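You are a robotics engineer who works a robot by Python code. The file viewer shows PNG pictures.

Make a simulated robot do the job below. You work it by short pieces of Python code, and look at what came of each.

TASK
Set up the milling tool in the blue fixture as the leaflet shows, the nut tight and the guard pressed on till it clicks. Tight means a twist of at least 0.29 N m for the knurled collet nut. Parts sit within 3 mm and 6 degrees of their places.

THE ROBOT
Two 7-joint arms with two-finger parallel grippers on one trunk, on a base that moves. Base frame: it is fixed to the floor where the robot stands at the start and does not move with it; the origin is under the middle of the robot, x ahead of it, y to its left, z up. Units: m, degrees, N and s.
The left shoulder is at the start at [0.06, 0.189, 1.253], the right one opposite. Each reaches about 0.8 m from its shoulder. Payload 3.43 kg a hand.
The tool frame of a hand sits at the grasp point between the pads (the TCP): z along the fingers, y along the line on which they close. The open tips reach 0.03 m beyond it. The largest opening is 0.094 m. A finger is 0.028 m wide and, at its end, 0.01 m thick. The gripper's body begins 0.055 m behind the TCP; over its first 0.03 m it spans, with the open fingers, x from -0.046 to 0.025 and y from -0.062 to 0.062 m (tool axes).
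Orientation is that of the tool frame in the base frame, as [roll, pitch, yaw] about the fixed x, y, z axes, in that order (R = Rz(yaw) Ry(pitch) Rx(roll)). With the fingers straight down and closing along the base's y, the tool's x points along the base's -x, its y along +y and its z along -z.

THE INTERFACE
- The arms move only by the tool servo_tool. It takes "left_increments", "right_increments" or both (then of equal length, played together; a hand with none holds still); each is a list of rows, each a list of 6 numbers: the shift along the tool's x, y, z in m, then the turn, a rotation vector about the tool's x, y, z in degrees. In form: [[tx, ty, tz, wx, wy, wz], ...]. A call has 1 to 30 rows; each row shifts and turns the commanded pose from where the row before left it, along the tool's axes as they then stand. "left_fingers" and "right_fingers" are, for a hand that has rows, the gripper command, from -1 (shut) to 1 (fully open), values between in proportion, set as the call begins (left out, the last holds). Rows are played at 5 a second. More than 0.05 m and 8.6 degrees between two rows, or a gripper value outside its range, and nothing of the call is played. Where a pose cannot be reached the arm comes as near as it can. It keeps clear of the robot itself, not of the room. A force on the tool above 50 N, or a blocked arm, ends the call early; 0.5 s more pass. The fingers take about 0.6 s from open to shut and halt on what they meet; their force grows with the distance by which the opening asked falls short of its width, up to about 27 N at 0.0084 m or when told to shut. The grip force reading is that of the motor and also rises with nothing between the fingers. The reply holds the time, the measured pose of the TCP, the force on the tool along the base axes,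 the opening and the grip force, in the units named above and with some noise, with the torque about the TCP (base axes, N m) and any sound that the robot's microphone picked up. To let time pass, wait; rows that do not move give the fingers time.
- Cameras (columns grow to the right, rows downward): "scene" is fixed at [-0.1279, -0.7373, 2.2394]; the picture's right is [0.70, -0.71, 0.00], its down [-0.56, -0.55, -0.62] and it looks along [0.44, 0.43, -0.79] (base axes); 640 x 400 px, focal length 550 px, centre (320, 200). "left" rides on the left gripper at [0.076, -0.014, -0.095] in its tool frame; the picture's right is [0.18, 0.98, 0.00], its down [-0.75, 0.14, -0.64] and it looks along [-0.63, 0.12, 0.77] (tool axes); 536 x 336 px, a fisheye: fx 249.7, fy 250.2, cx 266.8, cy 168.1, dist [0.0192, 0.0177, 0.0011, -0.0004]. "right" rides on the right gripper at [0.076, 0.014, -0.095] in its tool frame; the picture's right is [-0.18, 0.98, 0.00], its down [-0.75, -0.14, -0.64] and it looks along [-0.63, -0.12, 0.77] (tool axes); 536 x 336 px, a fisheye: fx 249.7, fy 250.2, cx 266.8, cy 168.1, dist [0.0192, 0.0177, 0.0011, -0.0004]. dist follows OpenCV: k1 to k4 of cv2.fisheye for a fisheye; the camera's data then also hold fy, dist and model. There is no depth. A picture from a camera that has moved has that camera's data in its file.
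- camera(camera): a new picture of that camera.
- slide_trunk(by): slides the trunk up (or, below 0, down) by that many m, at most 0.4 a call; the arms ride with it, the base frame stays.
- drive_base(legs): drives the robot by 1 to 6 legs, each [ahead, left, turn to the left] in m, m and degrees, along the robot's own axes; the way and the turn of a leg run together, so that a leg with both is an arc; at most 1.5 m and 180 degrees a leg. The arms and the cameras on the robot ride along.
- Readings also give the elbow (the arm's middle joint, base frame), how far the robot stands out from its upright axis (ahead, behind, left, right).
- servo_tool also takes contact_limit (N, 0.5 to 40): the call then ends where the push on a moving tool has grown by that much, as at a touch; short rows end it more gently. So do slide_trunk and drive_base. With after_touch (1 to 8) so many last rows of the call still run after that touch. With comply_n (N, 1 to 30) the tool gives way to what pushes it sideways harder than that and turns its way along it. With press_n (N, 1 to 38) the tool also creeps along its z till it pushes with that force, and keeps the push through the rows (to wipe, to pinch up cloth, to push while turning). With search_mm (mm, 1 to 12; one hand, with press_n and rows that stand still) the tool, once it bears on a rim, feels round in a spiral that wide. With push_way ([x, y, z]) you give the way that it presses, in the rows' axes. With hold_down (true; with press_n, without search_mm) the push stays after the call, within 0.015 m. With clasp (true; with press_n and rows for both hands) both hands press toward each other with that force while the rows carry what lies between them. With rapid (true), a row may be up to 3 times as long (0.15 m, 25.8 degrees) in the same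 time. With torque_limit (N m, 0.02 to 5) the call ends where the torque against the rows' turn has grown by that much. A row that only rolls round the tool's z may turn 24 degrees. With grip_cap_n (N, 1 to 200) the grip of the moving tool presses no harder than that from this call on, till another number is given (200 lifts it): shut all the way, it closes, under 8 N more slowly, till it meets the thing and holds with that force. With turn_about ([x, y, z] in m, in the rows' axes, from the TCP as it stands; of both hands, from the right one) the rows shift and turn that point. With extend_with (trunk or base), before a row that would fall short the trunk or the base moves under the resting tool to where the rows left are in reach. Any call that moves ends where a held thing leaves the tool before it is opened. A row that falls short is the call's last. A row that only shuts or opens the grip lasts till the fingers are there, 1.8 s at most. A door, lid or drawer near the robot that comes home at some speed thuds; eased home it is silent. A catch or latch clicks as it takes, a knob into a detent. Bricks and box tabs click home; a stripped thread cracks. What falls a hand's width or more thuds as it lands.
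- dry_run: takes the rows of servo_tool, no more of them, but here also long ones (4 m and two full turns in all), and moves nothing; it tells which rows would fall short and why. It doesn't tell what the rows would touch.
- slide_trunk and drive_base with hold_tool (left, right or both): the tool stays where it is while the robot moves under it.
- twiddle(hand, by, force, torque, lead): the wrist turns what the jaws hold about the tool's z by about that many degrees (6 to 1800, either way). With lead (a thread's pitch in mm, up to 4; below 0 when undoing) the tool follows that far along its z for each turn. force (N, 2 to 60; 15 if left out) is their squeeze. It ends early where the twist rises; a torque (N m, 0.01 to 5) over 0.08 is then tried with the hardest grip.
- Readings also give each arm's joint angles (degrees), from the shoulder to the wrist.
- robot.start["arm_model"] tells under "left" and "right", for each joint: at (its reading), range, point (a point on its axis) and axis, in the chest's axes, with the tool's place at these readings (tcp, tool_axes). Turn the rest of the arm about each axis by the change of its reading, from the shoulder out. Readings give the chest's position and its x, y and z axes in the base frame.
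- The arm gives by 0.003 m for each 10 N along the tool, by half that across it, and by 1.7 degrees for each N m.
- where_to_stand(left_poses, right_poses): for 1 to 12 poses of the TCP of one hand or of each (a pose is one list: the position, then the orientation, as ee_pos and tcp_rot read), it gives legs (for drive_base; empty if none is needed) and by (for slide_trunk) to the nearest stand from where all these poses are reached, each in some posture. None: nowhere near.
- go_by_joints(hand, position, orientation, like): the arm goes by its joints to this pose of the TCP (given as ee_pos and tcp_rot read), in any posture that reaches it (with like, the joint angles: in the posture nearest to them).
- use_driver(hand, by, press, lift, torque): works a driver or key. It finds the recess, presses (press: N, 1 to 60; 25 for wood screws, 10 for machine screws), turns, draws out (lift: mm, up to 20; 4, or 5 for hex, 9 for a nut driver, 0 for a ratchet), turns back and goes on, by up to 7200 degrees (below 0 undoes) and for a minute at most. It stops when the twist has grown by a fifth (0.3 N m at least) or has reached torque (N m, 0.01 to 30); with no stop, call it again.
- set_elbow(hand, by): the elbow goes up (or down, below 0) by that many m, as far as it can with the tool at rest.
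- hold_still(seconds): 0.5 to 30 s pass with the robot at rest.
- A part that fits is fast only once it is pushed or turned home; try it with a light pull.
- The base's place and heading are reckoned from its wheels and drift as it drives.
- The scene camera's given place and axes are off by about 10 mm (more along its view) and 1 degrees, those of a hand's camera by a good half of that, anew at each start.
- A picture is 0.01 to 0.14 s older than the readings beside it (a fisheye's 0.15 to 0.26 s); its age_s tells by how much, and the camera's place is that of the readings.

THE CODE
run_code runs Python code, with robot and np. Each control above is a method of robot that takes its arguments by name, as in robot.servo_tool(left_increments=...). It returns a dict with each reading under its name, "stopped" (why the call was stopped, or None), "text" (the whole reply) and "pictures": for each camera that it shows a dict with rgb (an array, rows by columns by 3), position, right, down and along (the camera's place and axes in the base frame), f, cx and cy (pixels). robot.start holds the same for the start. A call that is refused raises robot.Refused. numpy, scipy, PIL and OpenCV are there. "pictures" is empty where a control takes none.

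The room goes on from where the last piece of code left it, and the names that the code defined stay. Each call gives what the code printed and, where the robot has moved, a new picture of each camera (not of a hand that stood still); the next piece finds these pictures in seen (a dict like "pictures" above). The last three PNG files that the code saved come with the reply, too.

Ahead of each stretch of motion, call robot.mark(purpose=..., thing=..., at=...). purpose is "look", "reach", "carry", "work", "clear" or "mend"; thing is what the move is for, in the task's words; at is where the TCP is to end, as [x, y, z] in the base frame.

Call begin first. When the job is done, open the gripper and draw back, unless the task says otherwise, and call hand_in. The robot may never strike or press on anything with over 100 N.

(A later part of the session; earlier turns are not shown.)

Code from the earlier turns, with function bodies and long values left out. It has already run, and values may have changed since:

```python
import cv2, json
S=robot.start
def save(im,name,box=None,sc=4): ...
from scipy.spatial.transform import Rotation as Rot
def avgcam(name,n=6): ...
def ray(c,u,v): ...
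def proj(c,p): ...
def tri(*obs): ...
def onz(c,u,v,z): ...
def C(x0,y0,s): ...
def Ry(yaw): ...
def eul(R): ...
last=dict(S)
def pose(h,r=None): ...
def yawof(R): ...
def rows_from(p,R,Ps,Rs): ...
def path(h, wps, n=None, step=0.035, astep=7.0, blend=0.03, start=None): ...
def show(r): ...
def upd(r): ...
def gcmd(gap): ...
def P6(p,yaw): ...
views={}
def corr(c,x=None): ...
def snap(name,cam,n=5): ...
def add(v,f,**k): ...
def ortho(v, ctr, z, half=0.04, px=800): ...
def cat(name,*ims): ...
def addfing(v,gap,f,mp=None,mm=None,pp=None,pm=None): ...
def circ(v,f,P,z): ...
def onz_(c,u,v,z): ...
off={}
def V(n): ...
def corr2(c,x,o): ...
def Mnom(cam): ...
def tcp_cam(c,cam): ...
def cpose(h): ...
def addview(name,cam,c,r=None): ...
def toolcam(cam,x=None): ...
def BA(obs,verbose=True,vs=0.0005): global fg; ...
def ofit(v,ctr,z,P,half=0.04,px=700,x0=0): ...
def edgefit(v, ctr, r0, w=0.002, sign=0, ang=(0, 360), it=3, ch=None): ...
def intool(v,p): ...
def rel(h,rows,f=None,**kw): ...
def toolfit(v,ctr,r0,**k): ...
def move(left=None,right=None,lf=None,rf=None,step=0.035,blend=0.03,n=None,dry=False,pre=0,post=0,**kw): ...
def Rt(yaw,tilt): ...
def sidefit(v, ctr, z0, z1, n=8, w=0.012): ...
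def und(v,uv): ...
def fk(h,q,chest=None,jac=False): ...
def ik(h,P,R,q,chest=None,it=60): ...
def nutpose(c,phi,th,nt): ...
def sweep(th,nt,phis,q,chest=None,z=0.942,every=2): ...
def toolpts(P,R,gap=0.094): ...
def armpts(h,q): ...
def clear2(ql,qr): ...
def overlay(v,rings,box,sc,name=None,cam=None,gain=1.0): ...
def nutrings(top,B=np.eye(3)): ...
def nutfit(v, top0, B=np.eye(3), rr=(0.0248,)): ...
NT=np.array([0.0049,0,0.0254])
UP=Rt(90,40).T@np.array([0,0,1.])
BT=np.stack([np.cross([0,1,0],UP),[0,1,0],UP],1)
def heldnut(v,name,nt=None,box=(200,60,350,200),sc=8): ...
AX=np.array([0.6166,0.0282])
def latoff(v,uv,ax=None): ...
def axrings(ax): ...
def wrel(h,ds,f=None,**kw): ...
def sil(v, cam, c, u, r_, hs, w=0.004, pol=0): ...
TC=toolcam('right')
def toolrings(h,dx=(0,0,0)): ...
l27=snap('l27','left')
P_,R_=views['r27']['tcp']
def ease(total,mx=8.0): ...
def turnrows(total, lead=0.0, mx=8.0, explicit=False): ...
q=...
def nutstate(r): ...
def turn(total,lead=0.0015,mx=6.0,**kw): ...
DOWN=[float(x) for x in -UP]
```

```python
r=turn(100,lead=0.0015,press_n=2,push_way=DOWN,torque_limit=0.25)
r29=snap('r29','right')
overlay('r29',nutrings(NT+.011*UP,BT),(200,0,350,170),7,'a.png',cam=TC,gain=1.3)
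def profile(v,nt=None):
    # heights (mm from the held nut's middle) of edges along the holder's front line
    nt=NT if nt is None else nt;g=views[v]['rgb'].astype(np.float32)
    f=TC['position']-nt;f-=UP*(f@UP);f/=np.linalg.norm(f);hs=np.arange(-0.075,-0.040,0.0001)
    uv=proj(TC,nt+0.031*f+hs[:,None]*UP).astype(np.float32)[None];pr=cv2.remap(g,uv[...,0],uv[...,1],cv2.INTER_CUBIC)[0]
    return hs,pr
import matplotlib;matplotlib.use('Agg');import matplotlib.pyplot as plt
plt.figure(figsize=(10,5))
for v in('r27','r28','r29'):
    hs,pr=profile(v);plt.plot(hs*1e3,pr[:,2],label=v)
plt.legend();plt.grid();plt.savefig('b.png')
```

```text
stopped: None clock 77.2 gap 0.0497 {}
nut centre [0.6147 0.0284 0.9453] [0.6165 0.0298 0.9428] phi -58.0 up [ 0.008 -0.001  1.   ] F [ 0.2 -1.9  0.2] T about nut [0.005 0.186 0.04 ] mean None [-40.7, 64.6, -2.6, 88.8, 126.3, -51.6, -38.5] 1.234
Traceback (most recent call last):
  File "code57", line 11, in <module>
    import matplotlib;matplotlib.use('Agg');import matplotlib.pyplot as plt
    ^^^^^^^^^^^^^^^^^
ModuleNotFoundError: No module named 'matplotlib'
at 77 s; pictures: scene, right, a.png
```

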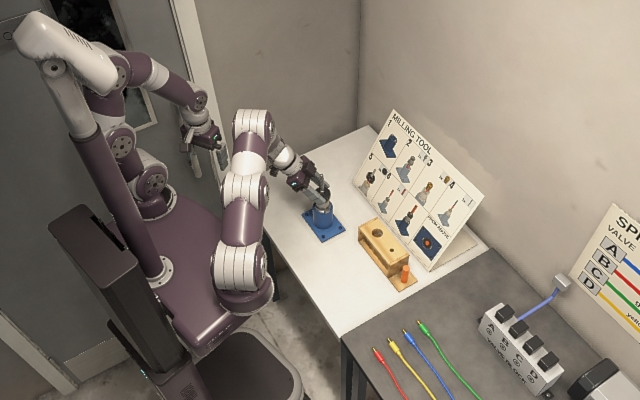

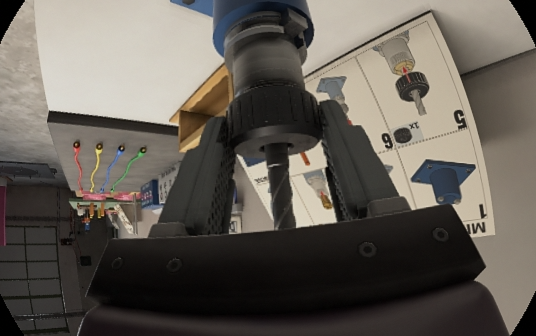

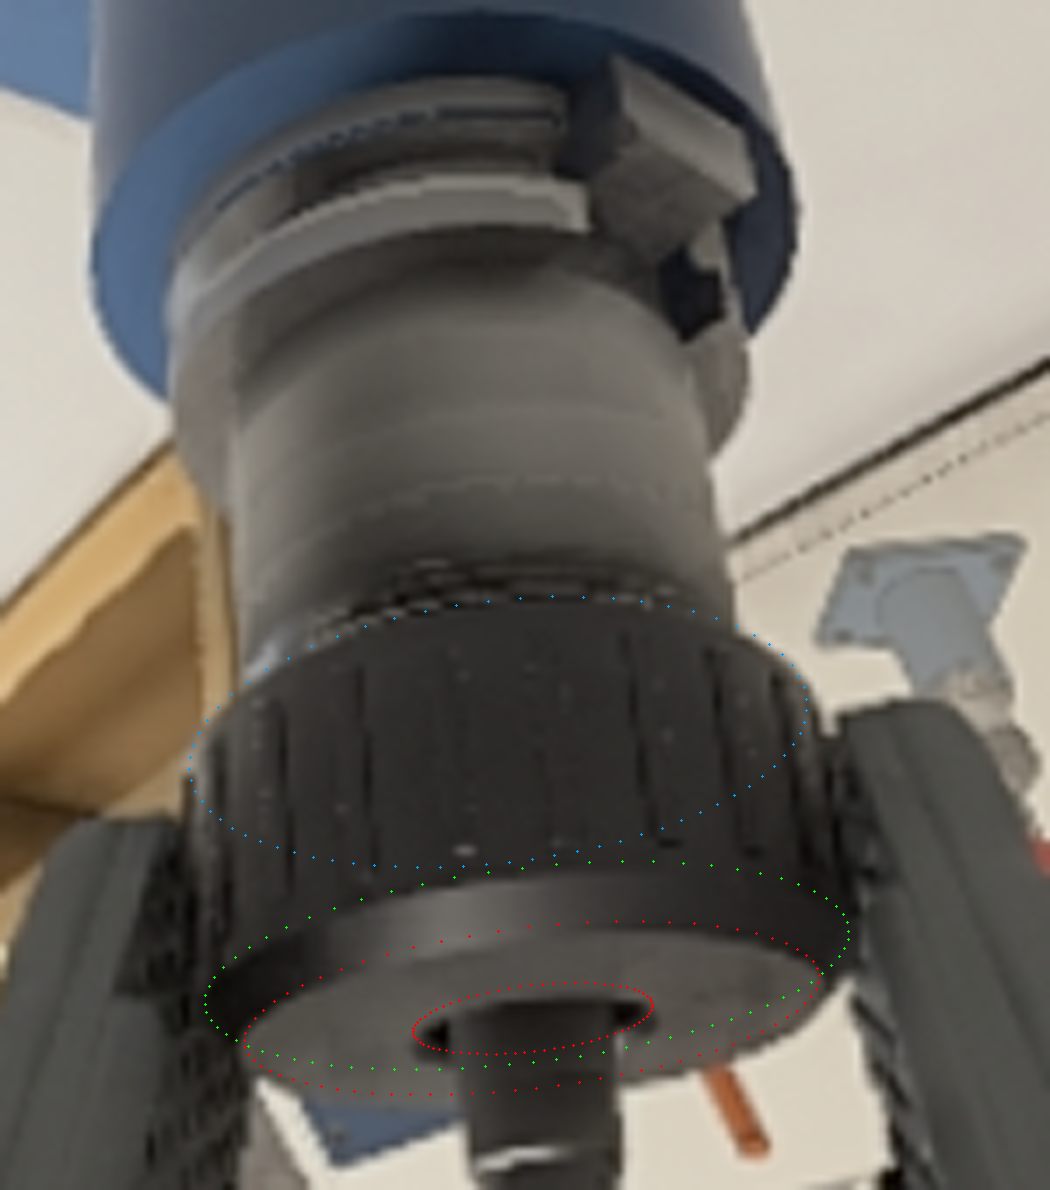

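```python
def back(total=170):
    rows=[[0.]*6]+turnrows(-total,0,8.4)
    r=robot.servo_tool(right_increments=rows,turn_about=[float(x) for x in NT],right_fingers=gcmd(0.066))
    last.update({k:v for k,v in r.items() if k!='pictures'});print('back stopped:',r['stopped'],'clock',r['clock'],'gap',r['right_finger_gap']);nutstate(r);return r
robot.mark(purpose='work',thing='collet nut',at=[float(x) for x in nutpose([*AX,0.9435],112,40,NT)[0]])
r=back(170)
r30=snap('r30','right');l30=snap('l30','left')
print('nut',*sil('r30',TC,NT,UP,0.025,np.arange(-0.008,0.008,0.003),pol=1),sep='\n')
print('holder',*sil('r30',TC,NT,UP,0.020,np.arange(-0.033,-0.020,0.003),pol=1),sep='\n')
overlay('r30',nutrings(NT+.011*UP,BT),(200,0,350,170),7,'a.png',cam=TC,gain=1.3)
```

```text
back stopped: None clock 82.4 gap 0.0658
nut centre [0.6168 0.0295 0.9447] [0.6179 0.0292 0.9425] phi 111.8 up [0.002 0.005 1.   ] F [-0.8 -0.3  0.3] T about nut [-0.007 -0.04   0.009] mean None [-5.6, 67.2, -2.4, 81.4, -133.5, -57.6, 39.2] 1.234
nut
[[-8.    0.6   0.1 ]
 [-5.    0.35  0.45]
 [-2.    0.1   0.4 ]
 [ 1.    0.35  0.25]
 [ 4.    0.3   0.4 ]
 [ 7.    0.35  0.45]]
[-0.05  1.    0.04]
0.1258
holder
[[-33.     0.25  -0.15]
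 [-30.     0.25  -0.25]
 [-27.     0.4   -0.1 ]
 [-24.     0.25  -0.15]
 [-21.     0.35  -0.15]]
[-0.05  1.    0.04]
0.1258
at 82 s; pictures: scene, right, a.png
```

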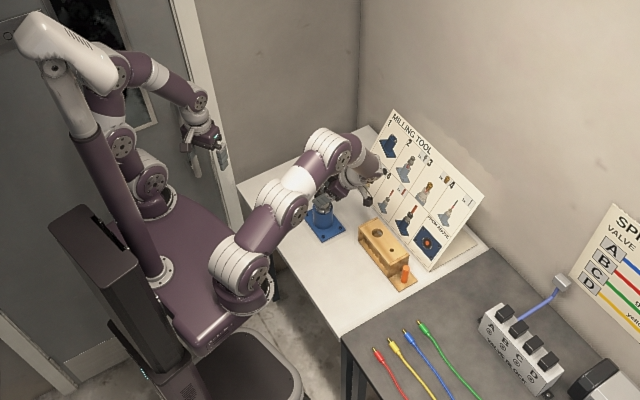

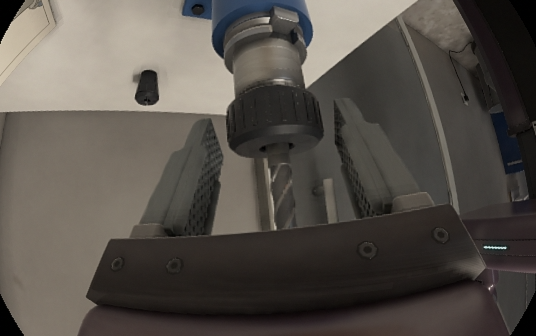

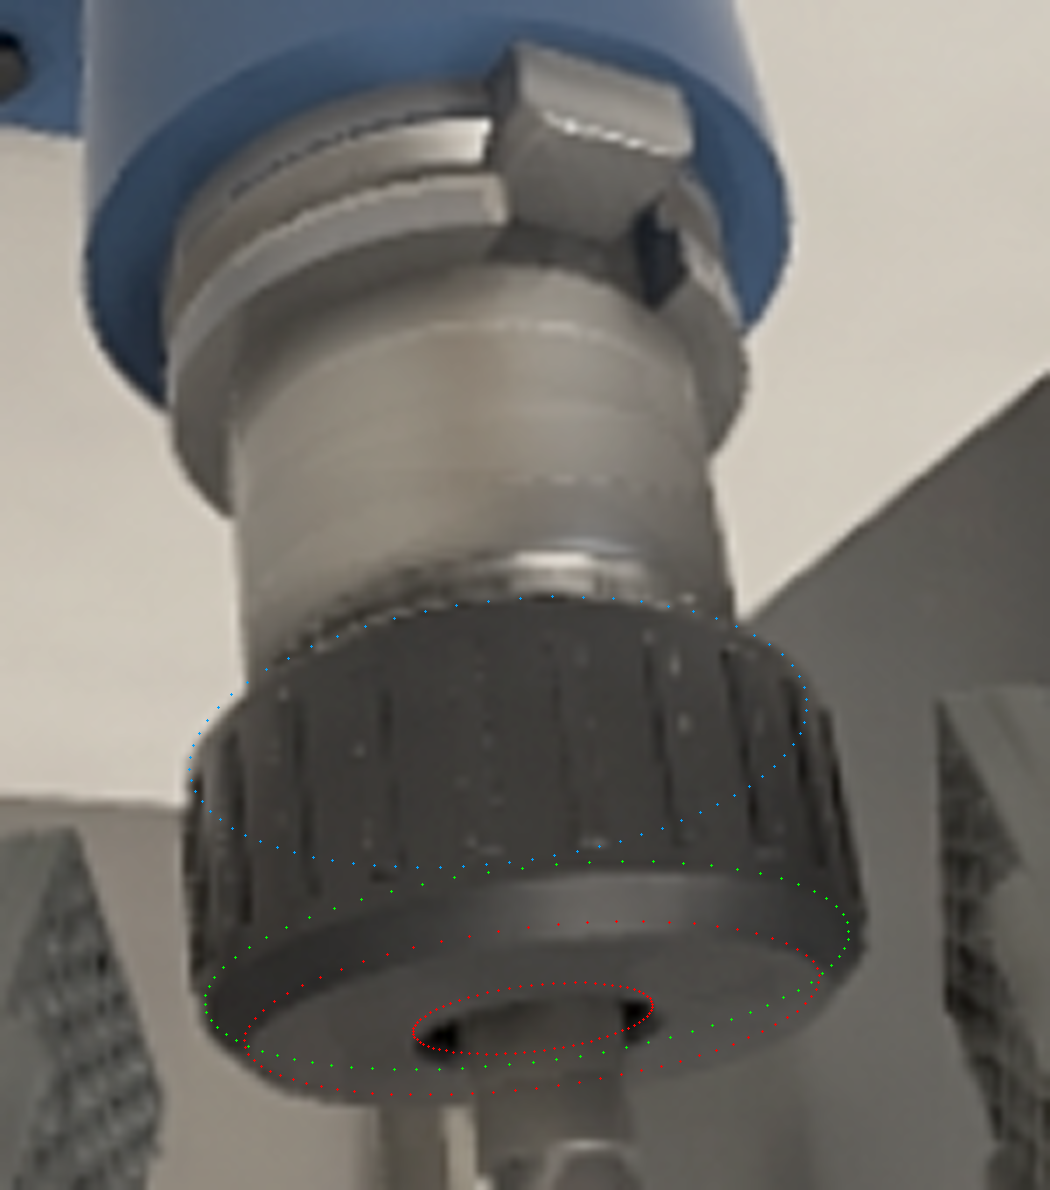

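```python
def stroke(total=170,lead=0.0028,mx=7.0,dy=0.0,cap=12,lim=0.22):
    rows=[[0,dy,0,0,0,0]]+[[0.]*6]+turnrows(total,lead,mx)
    r=robot.servo_tool(right_increments=rows,turn_about=[float(x) for x in NT],right_fingers=-1.0,grip_cap_n=cap,torque_limit=lim)
    last.update({k:v for k,v in r.items() if k!='pictures'})
    print('stopped:',r['stopped'],'clock',r['clock'],'gap',r['right_finger_gap'],r['right_finger_force'],{k:v for k,v in r.items() if k not in S and 'allow' not in k and 'mean' not in k and 'stopped' not in k});nutstate(r);return r
robot.mark(purpose='work',thing='collet nut',at=[float(x) for x in nutpose([*AX,0.942],-58,40,NT)[0]])
r=stroke(dy=0.0003)
r31=snap('r31','right')
overlay('r31',nutrings(NT+.011*UP,BT),(200,0,350,170),7,'a.png',cam=TC,gain=1.3)
```

```text
stopped: None clock 89.4 gap 0.0484 11.4 {}
nut centre [0.6165 0.0283 0.9458] [0.6173 0.0287 0.9447] phi -58.1 up [ 0.005 -0.003  1.   ] F [ 2.   0.2 -0.2] T about nut [ 0.013  0.044 -0.053] mean None [-40.7, 63.6, -0.9, 88.2, 126.2, -51.4, -38.3] 1.2343
at 89 s; pictures: scene, right, a.png
```

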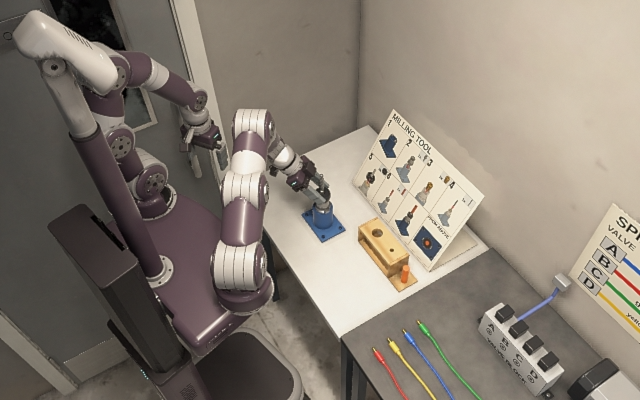

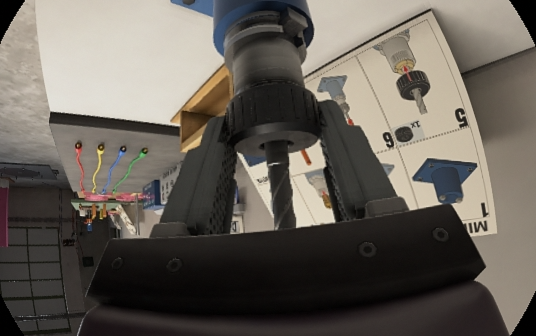

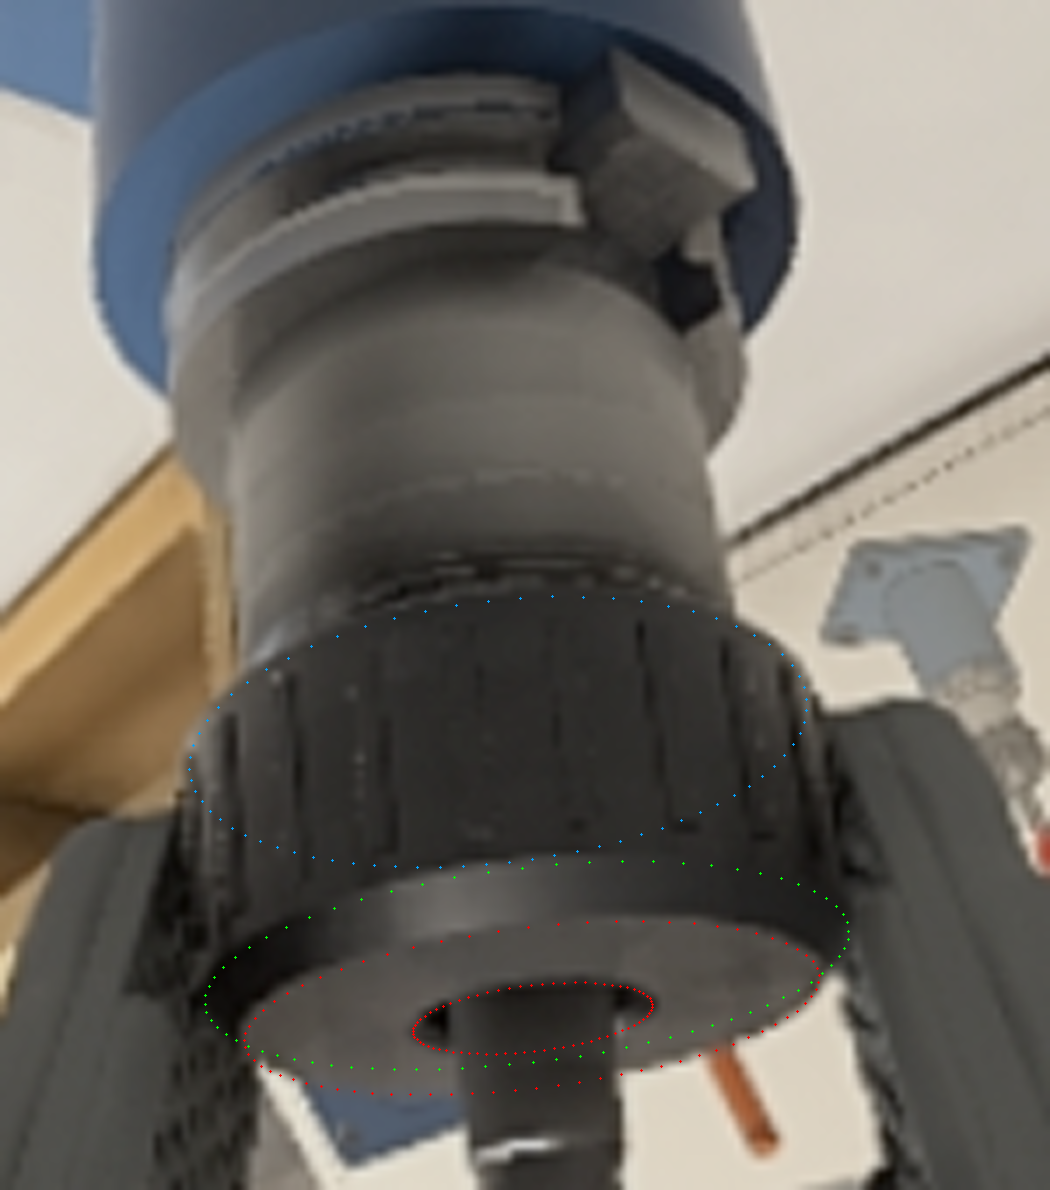

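```python
print(robot.dry_run(right_increments=turnrows(-180,0,8.4,explicit=True))['text'])
def nutmeas(v):
    s,_,_=sil(v,TC,NT,UP,0.025,np.arange(-0.006,0.007,0.002),pol=1);dy=np.median(s[:,2])*1e-3;dr=np.median(s[:,1])
    g=views[v]['rgb'].astype(np.float32).mean(2);f=TC['position']-NT;f-=UP*(f@UP);f/=np.linalg.norm(f);lat=np.cross(UP,f)
    def edge(r_,h0,h1,angs,pol):
        out=[];hs=np.arange(h0,h1,0.00005)
        for a in np.radians(angs):
            uv=proj(TC,NT+[0,dy,0]+r_*(np.cos(a)*f+np.sin(a)*lat)+hs[:,None]*UP).astype(np.float32)[None]
            pr=cv2.GaussianBlur(cv2.remap(g,uv[...,0],uv[...,1],cv2.INTER_CUBIC),(21,1),4)[0];out.append(hs[(np.gradient(pr)*pol)[4:-4].argmax()+4])
        return np.median(out)
    hb=edge(0.0245,-0.016,-0.007,np.arange(-30,31,6),-1);hf=edge(0.0247,-0.052,-0.040,np.arange(-25,0,4),-1)
    return dy,hb,round(dr,2),round(hf*1e3,2)
print('ref',nutmeas('r30'))
HB0=nutmeas('r30')[1];k=31
def cycle():
    global k,r
    robot.mark(purpose='work',thing='collet nut',at=[float(x) for x in nutpose([*AX,0.942],122,40,NT)[0]])
    r=back(180)
    if r['stopped']: return False
    k+=1;v='r%d'%k;snap(v,'right',3);dy,hb,dr,hf=nutmeas(v);dh=hb-HB0
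    print('  offsets dy %.2f dh %.2f dr %.2f nut-flange %.2f'%(dy*1e3,dh*1e3,dr,hb*1e3-hf))
    overlay(v,nutrings(NT+.011*UP,BT),(200,0,350,170),6,'a.png',cam=TC,gain=1.3)
    if abs(dy)>0.003 or abs(dh)>0.003: return False
    robot.mark(purpose='work',thing='collet nut',at=[float(x) for x in nutpose([*AX,0.941],-58,40,NT)[0]])
    t=np.array([0,dy,0])+UP*dh
    rows=[[float(x) for x in t]+[0.]*3]+[[0.]*6]+turnrows(180,0.0015,7.5)
    r=robot.servo_tool(right_increments=rows,turn_about=[float(x) for x in NT],right_fingers=-1.0,grip_cap_n=12,torque_limit=0.22)
    last.update({k_:v_ for k_,v_ in r.items() if k_!='pictures'})
    print('stroke stopped:',r['stopped'],'clock',r['clock'],'gap',r['right_finger_gap'],{k_:v_ for k_,v_ in r.items() if k_ not in S and 'allow' not in k_ and 'mean' not in k_ and 'stopped' not in k_});nutstate(r)
    snap(v+'e','right',3);overlay(v+'e',nutrings(NT+.011*UP,BT),(200,0,350,170),6,'b.png',cam=TC,gain=1.3)
    return r['stopped'] is None
print(cycle())
```

```text
every row is in reach
ref (np.float64(0.00035), np.float64(-0.012049999999999887), np.float64(0.25), np.float64(-44.1))
back stopped: None clock 94.9 gap 0.0665
nut centre [0.616  0.0282 0.9465] [0.6179 0.0285 0.9438] phi 121.7 up [-0.001 -0.001  1.   ] F [-0.1  0.2  0.8] T about nut [-0.013 -0.018 -0.01 ] mean None [-6.6, 71.6, -5.0, 75.2, -140.1, -64.4, 38.3] 1.2354
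  offsets dy 0.45 dh -1.25 dr 0.30 nut-flange 36.70
stroke stopped: None clock 100.6 gap 0.0496 {}
nut centre [0.615  0.0289 0.9443] [0.6165 0.0293 0.9435] phi -57.9 up [ 0.006 -0.004  1.   ] F [ 3.4 -1.3  2.1] T about nut [0.012 0.041 0.013] mean None [-40.8, 63.9, -0.6, 87.9, 125.8, -51.0, -37.8] 1.2364
True
at 101 s; pictures: scene, a.png, b.png
```

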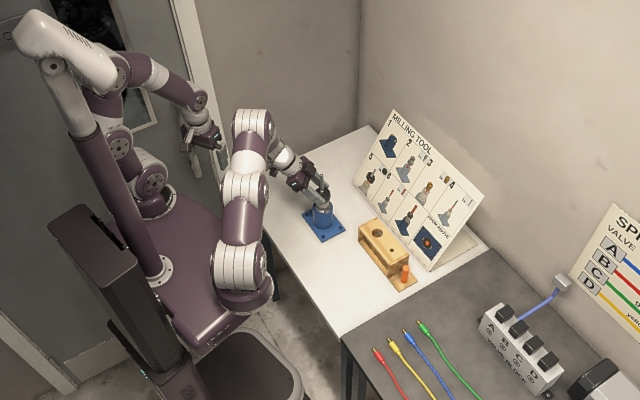

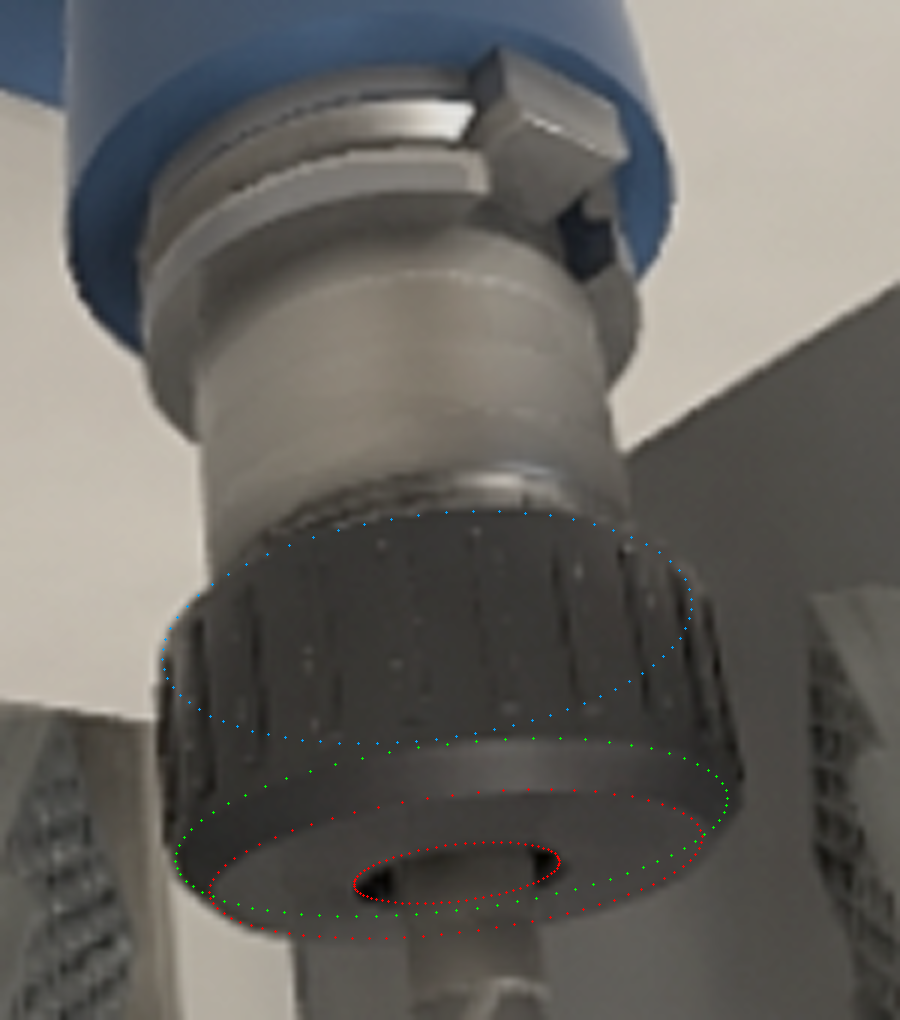

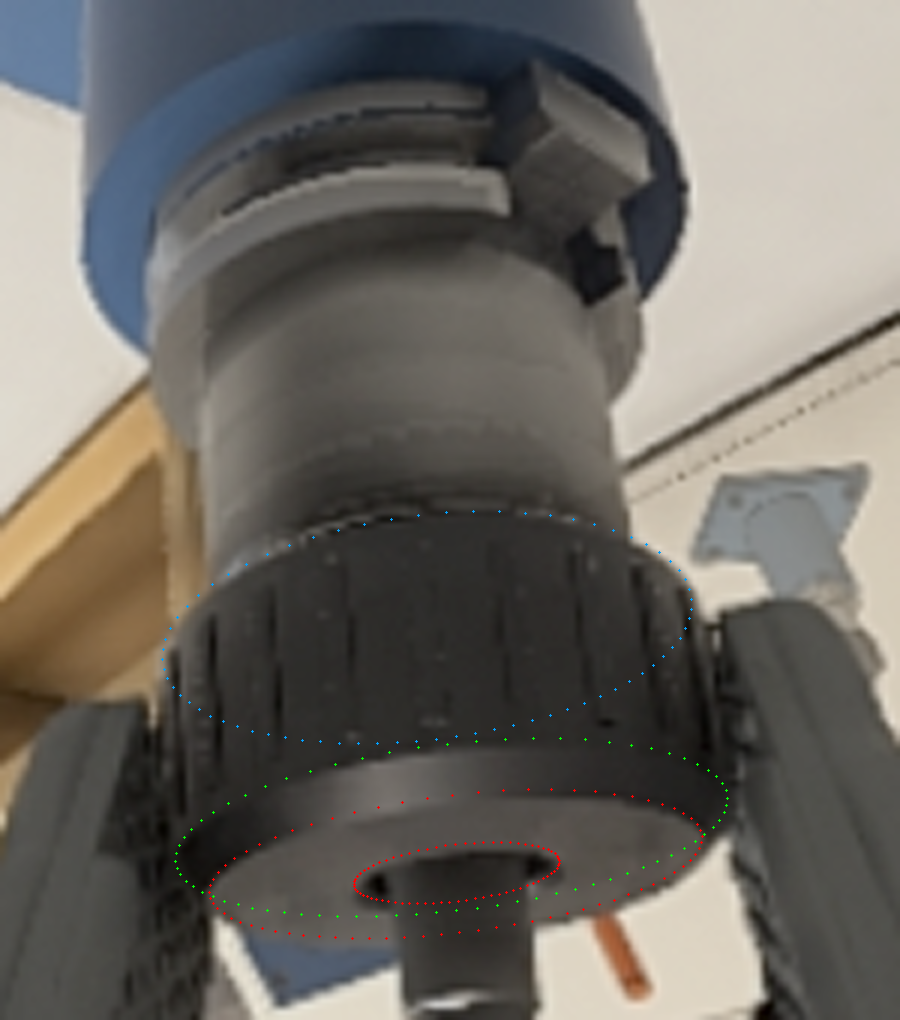

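```python
for i in range(3):
    if not cycle(): print('ended in cycle',i);break
```

```text
back stopped: None clock 106.0 gap 0.0652
nut centre [0.6144 0.0275 0.9454] [0.6155 0.0286 0.9453] phi 121.6 up [0.004 0.001 1.   ] F [0.1 0.2 0.6] T about nut [-0.041  0.038  0.002] mean None [-6.4, 70.6, -2.9, 74.0, -140.1, -64.5, 38.3] 1.2368
  offsets dy 0.50 dh -0.25 dr -1.25 nut-flange 37.60
stroke stopped: None clock 112.6 gap 0.05 {}
nut centre [0.6143 0.0304 0.9442] [0.6154 0.0296 0.9445] phi -58.0 up [ 0.003 -0.002  1.   ] F [0.7 2.9 0.7] T about nut [-0.048  0.1    0.013] mean None [-40.9, 63.5, 0.7, 87.1, 125.7, -51.1, -37.6] 1.2366
back stopped: None clock 118.0 gap 0.0656
nut centre [0.6138 0.0287 0.9436] [0.6143 0.0279 0.9438] phi 121.8 up [ 0.001 -0.004  1.   ] F [ 1.1 -0.3 -1.3] T about nut [0.021 0.073 0.02 ] mean None [-6.4, 70.3, -1.7, 73.5, -139.9, -64.3, 37.8] 1.2373
  offsets dy 0.35 dh -0.35 dr -1.30 nut-flange 37.55
stroke stopped: None clock 124.8 gap 0.0481 {}
nut centre [0.6152 0.0294 0.9447] [0.6154 0.0297 0.9427] phi -58.1 up [ 0.006 -0.005  1.   ] F [2.4 2.3 3.2] T about nut [ 0.052 -0.045  0.02 ] mean None [-40.8, 63.0, 2.0, 86.1, 126.1, -51.2, -37.9] 1.2376
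back stopped: None clock 130.7 gap 0.0661
nut centre [0.6145 0.029  0.9442] [0.6148 0.0276 0.9425] phi 121.6 up [ 0.006 -0.     1.   ] F [-0.4 -0.5  0.2] T about nut [ 0.009 -0.01  -0.048] mean None [-6.5, 70.0, -0.6, 72.5, -140.0, -64.5, 38.2] 1.2381
  offsets dy 0.60 dh -0.10 dr -1.40 nut-flange 37.00
stroke stopped: None clock 137.5 gap 0.0482 {}
nut centre [0.6154 0.03   0.9446] [0.6155 0.0293 0.9421] phi -58.1 up [ 0.002 -0.001  1.   ] F [ 4.1 -1.   5.9] T about nut [ 0.036  0.012 -0.007] mean None [-40.9, 62.5, 3.4, 85.2, 125.8, -51.2, -37.6] 1.2391
at 137 s; pictures: scene, a.png, b.png
```

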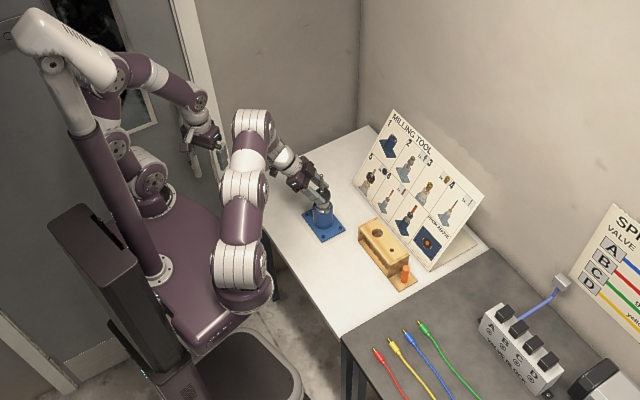

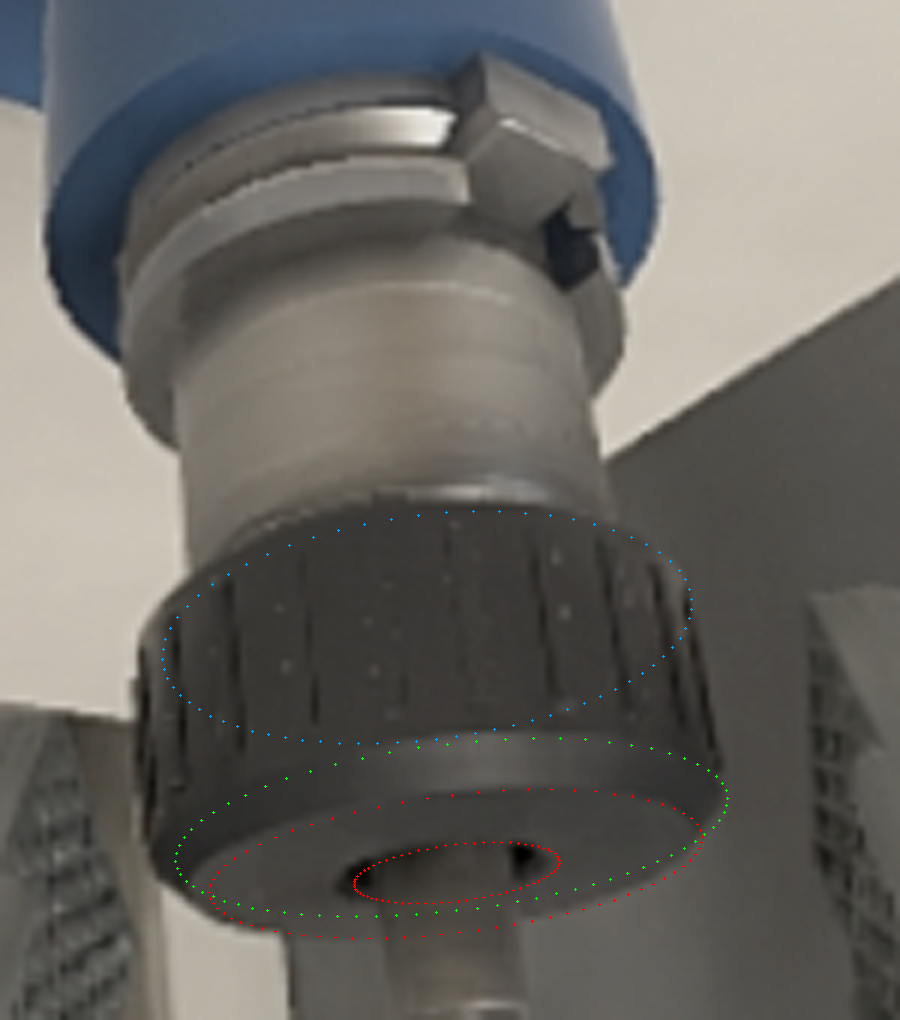

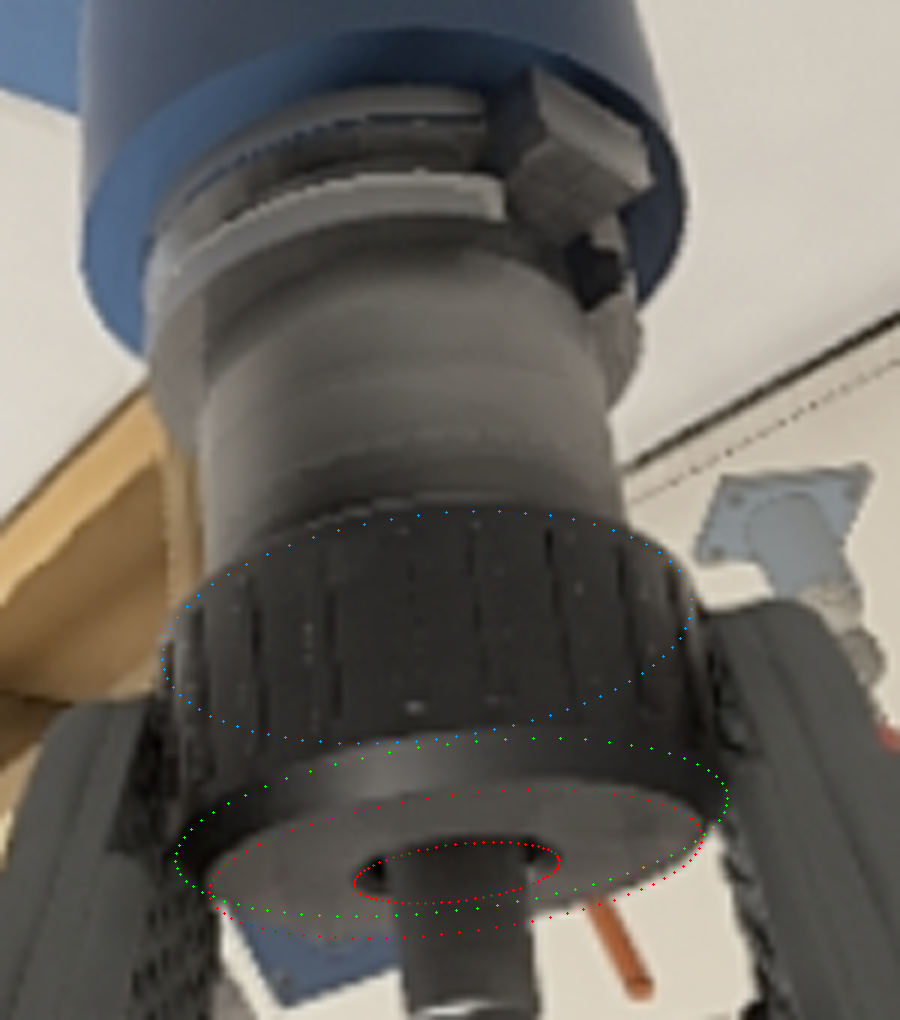

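```python
_nm=nutmeas
def nutmeas(v):
    s,_,_=sil(v,TC,NT,UP,0.025,np.arange(-0.006,0.007,0.002),pol=1);dy=np.median(s[:,1])*1e-3;dr=np.median(s[:,2])
    g=views[v]['rgb'].astype(np.float32).mean(2);f=TC['position']-NT;f-=UP*(f@UP);f/=np.linalg.norm(f);lat=np.cross(UP,f)
    def edge(r_,h0,h1,angs,pol):
        out=[];hs=np.arange(h0,h1,0.00005)
        for a in np.radians(angs):
            uv=proj(TC,NT+[0,dy,0]+r_*(np.cos(a)*f+np.sin(a)*lat)+hs[:,None]*UP).astype(np.float32)[None]
            pr=cv2.GaussianBlur(cv2.remap(g,uv[...,0],uv[...,1],cv2.INTER_CUBIC),(21,1),4)[0];out.append(hs[(np.gradient(pr)*pol)[4:-4].argmax()+4])
        return np.median(out)
    return dy,edge(0.0245,-0.016,-0.007,np.arange(-30,31,6),-1),round(dr,2),round(edge(0.0247,-0.048,-0.040,np.arange(-5,25,4),-1)*1e3,2)
for v in('r30','r32','r33','r34','r35'):print(v,[round(float(x),5) for x in nutmeas(v)])
for i in range(2):
    if not cycle(): print('ended in cycle',i);break
```

```text
r30 [0.00025, -0.0112, 0.35, -43.45]
r32 [0.0003, -0.01325, 0.45, -43.7]
r33 [-0.00125, -0.01265, 0.5, -43.5]
r34 [-0.0013, -0.0127, 0.35, -43.9]
r35 [-0.0014, -0.0123, 0.6, -42.97]
back stopped: None clock 143.3 gap 0.0665
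nut centre [0.6147 0.0271 0.944 ] [0.6144 0.028  0.9418] phi 121.8 up [ 0.003 -0.002  1.   ] F [-0.5  0.6 -0.9] T about nut [ 0.006 -0.025 -0.001] mean None [-6.4, 69.9, 0.3, 71.7, -139.9, -64.6, 38.0] 1.2398
  offsets dy -1.55 dh 0.10 dr 0.40 nut-flange 29.87
stroke stopped: stopped in row 18 (right hand): the torque grew by the amount asked; the commanded pose is now the measured one clock 147.5 gap 0.0498 {}
nut centre [0.6138 0.0283 0.9441] [0.6144 0.0273 0.9423] phi 12.9 up [0.007 0.    1.   ] F [-0.3  0.7  1.5] T about nut [-0.01   0.011 -0.019] mean None [-27.0, 38.4, 30.0, 106.0, 15.5, -34.3, -2.1] 1.2383
ended in cycle 0
at 147 s; pictures: scene, right, a.png, b.png
```

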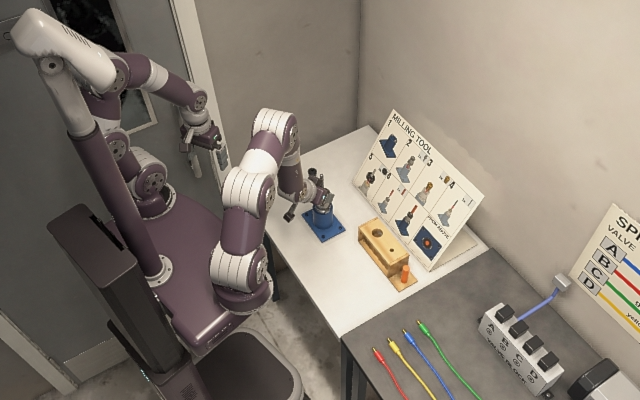

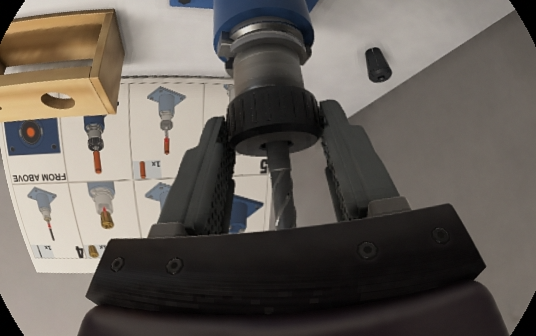

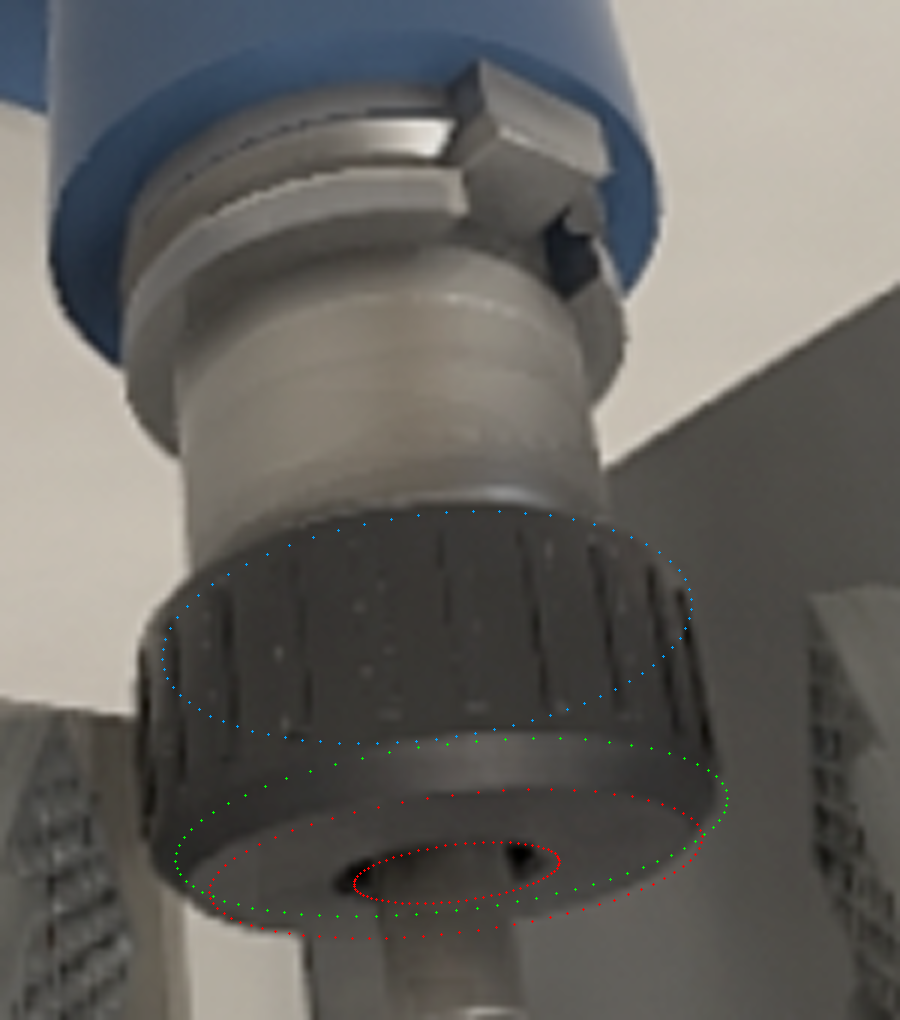

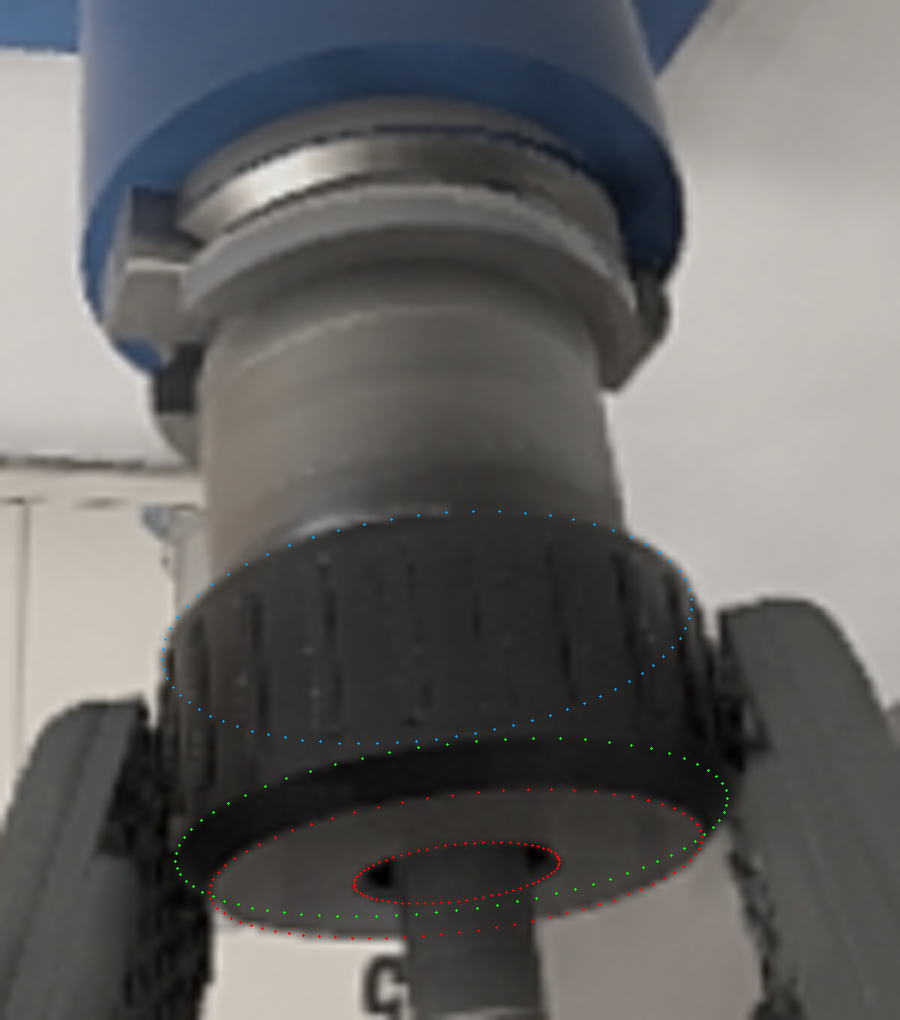

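```python
robot.mark(purpose='work',thing='collet nut',at=[float(x) for x in nutpose([*AX,0.941],0,40,NT)[0]])
def tighten(deg,n,first=False,lim=0.5):
    rows=([[0.]*6] if first else [])+[[0.,0.,0.,*[float(x) for x in -UP*deg/n]]]*n+[[0.]*6]*2
    kw=dict(right_fingers=-1.0,grip_cap_n=200) if first else {}
    r=robot.servo_tool(right_increments=rows,turn_about=[float(x) for x in NT],torque_limit=lim,**kw)
    last.update({k_:v_ for k_,v_ in r.items() if k_!='pictures'})
    print('stopped:',r['stopped'],'gap',r['right_finger_gap'],r['right_finger_force'],r['right_ft_torque'],{k_:v_ for k_,v_ in r.items() if k_ not in S and 'allow' not in k_ and 'mean' not in k_ and 'stopped' not in k_});nutstate(r);return r
r=tighten(3,4,True)
snap('r37','right');overlay('r37',nutrings(NT+.011*UP,BT),(200,0,350,170),6,'b.png',cam=TC,gain=1.3);
```

```text
stopped: None gap 0.0497 26.9 [0.12, -0.01, 0.35] {}
nut centre [0.6141 0.0279 0.9442] [0.6142 0.0283 0.9426] phi 10.6 up [0.007 0.001 1.   ] F [-2.4  2.3  0.6] T about nut [ 0.066 -0.057  0.316] mean [-1.87, 2.02, 0.1] [-28.0, 38.6, 29.6, 106.0, 19.5, -34.1, -2.9] 1.2383
at 149 s; pictures: scene, b.png
```

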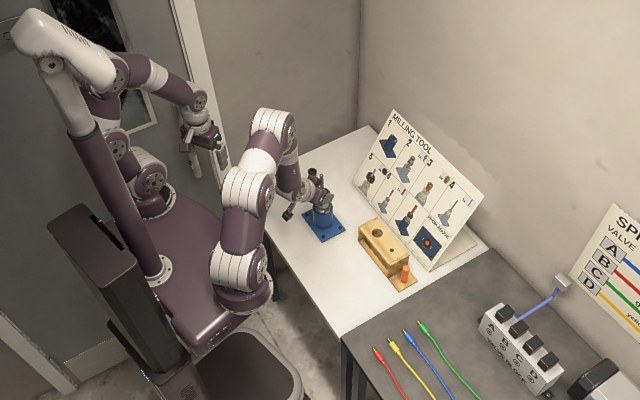

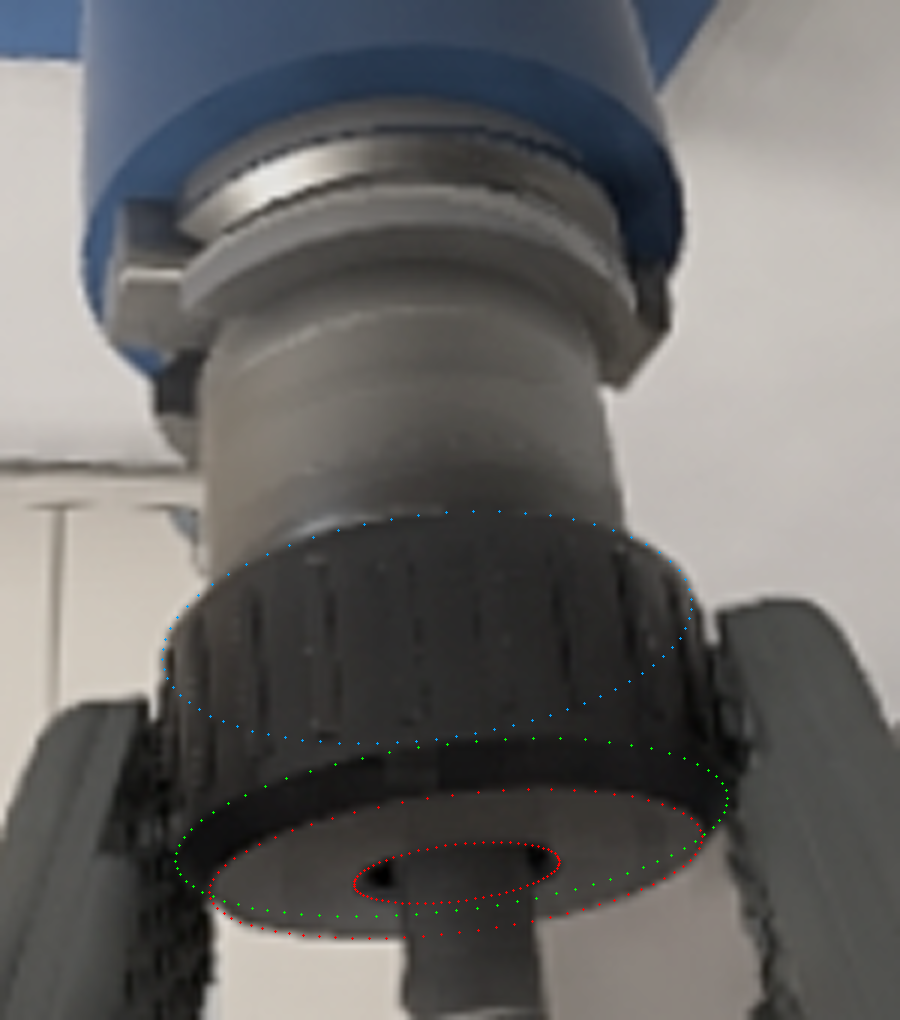

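```python
r=tighten(4,5,lim=0.25)
snap('r38','right');overlay('r38',nutrings(NT+.011*UP,BT),(200,0,350,170),6,'b.png',cam=TC,gain=1.3);
```

```text
stopped: None gap 0.0497 26.7 [0.17, 0.04, 0.48] {}
nut centre [0.6123 0.0275 0.9426] [0.6144 0.0281 0.9422] phi 7.1 up [0.012 0.002 1.   ] F [-2.4  2.   0.3] T about nut [ 0.124 -0.011  0.452] mean [-1.82, 0.95, -0.12] [-29.6, 39.2, 28.7, 105.7, 25.9, -33.5, -4.4] 1.2383
at 151 s; pictures: scene, right, b.png
```

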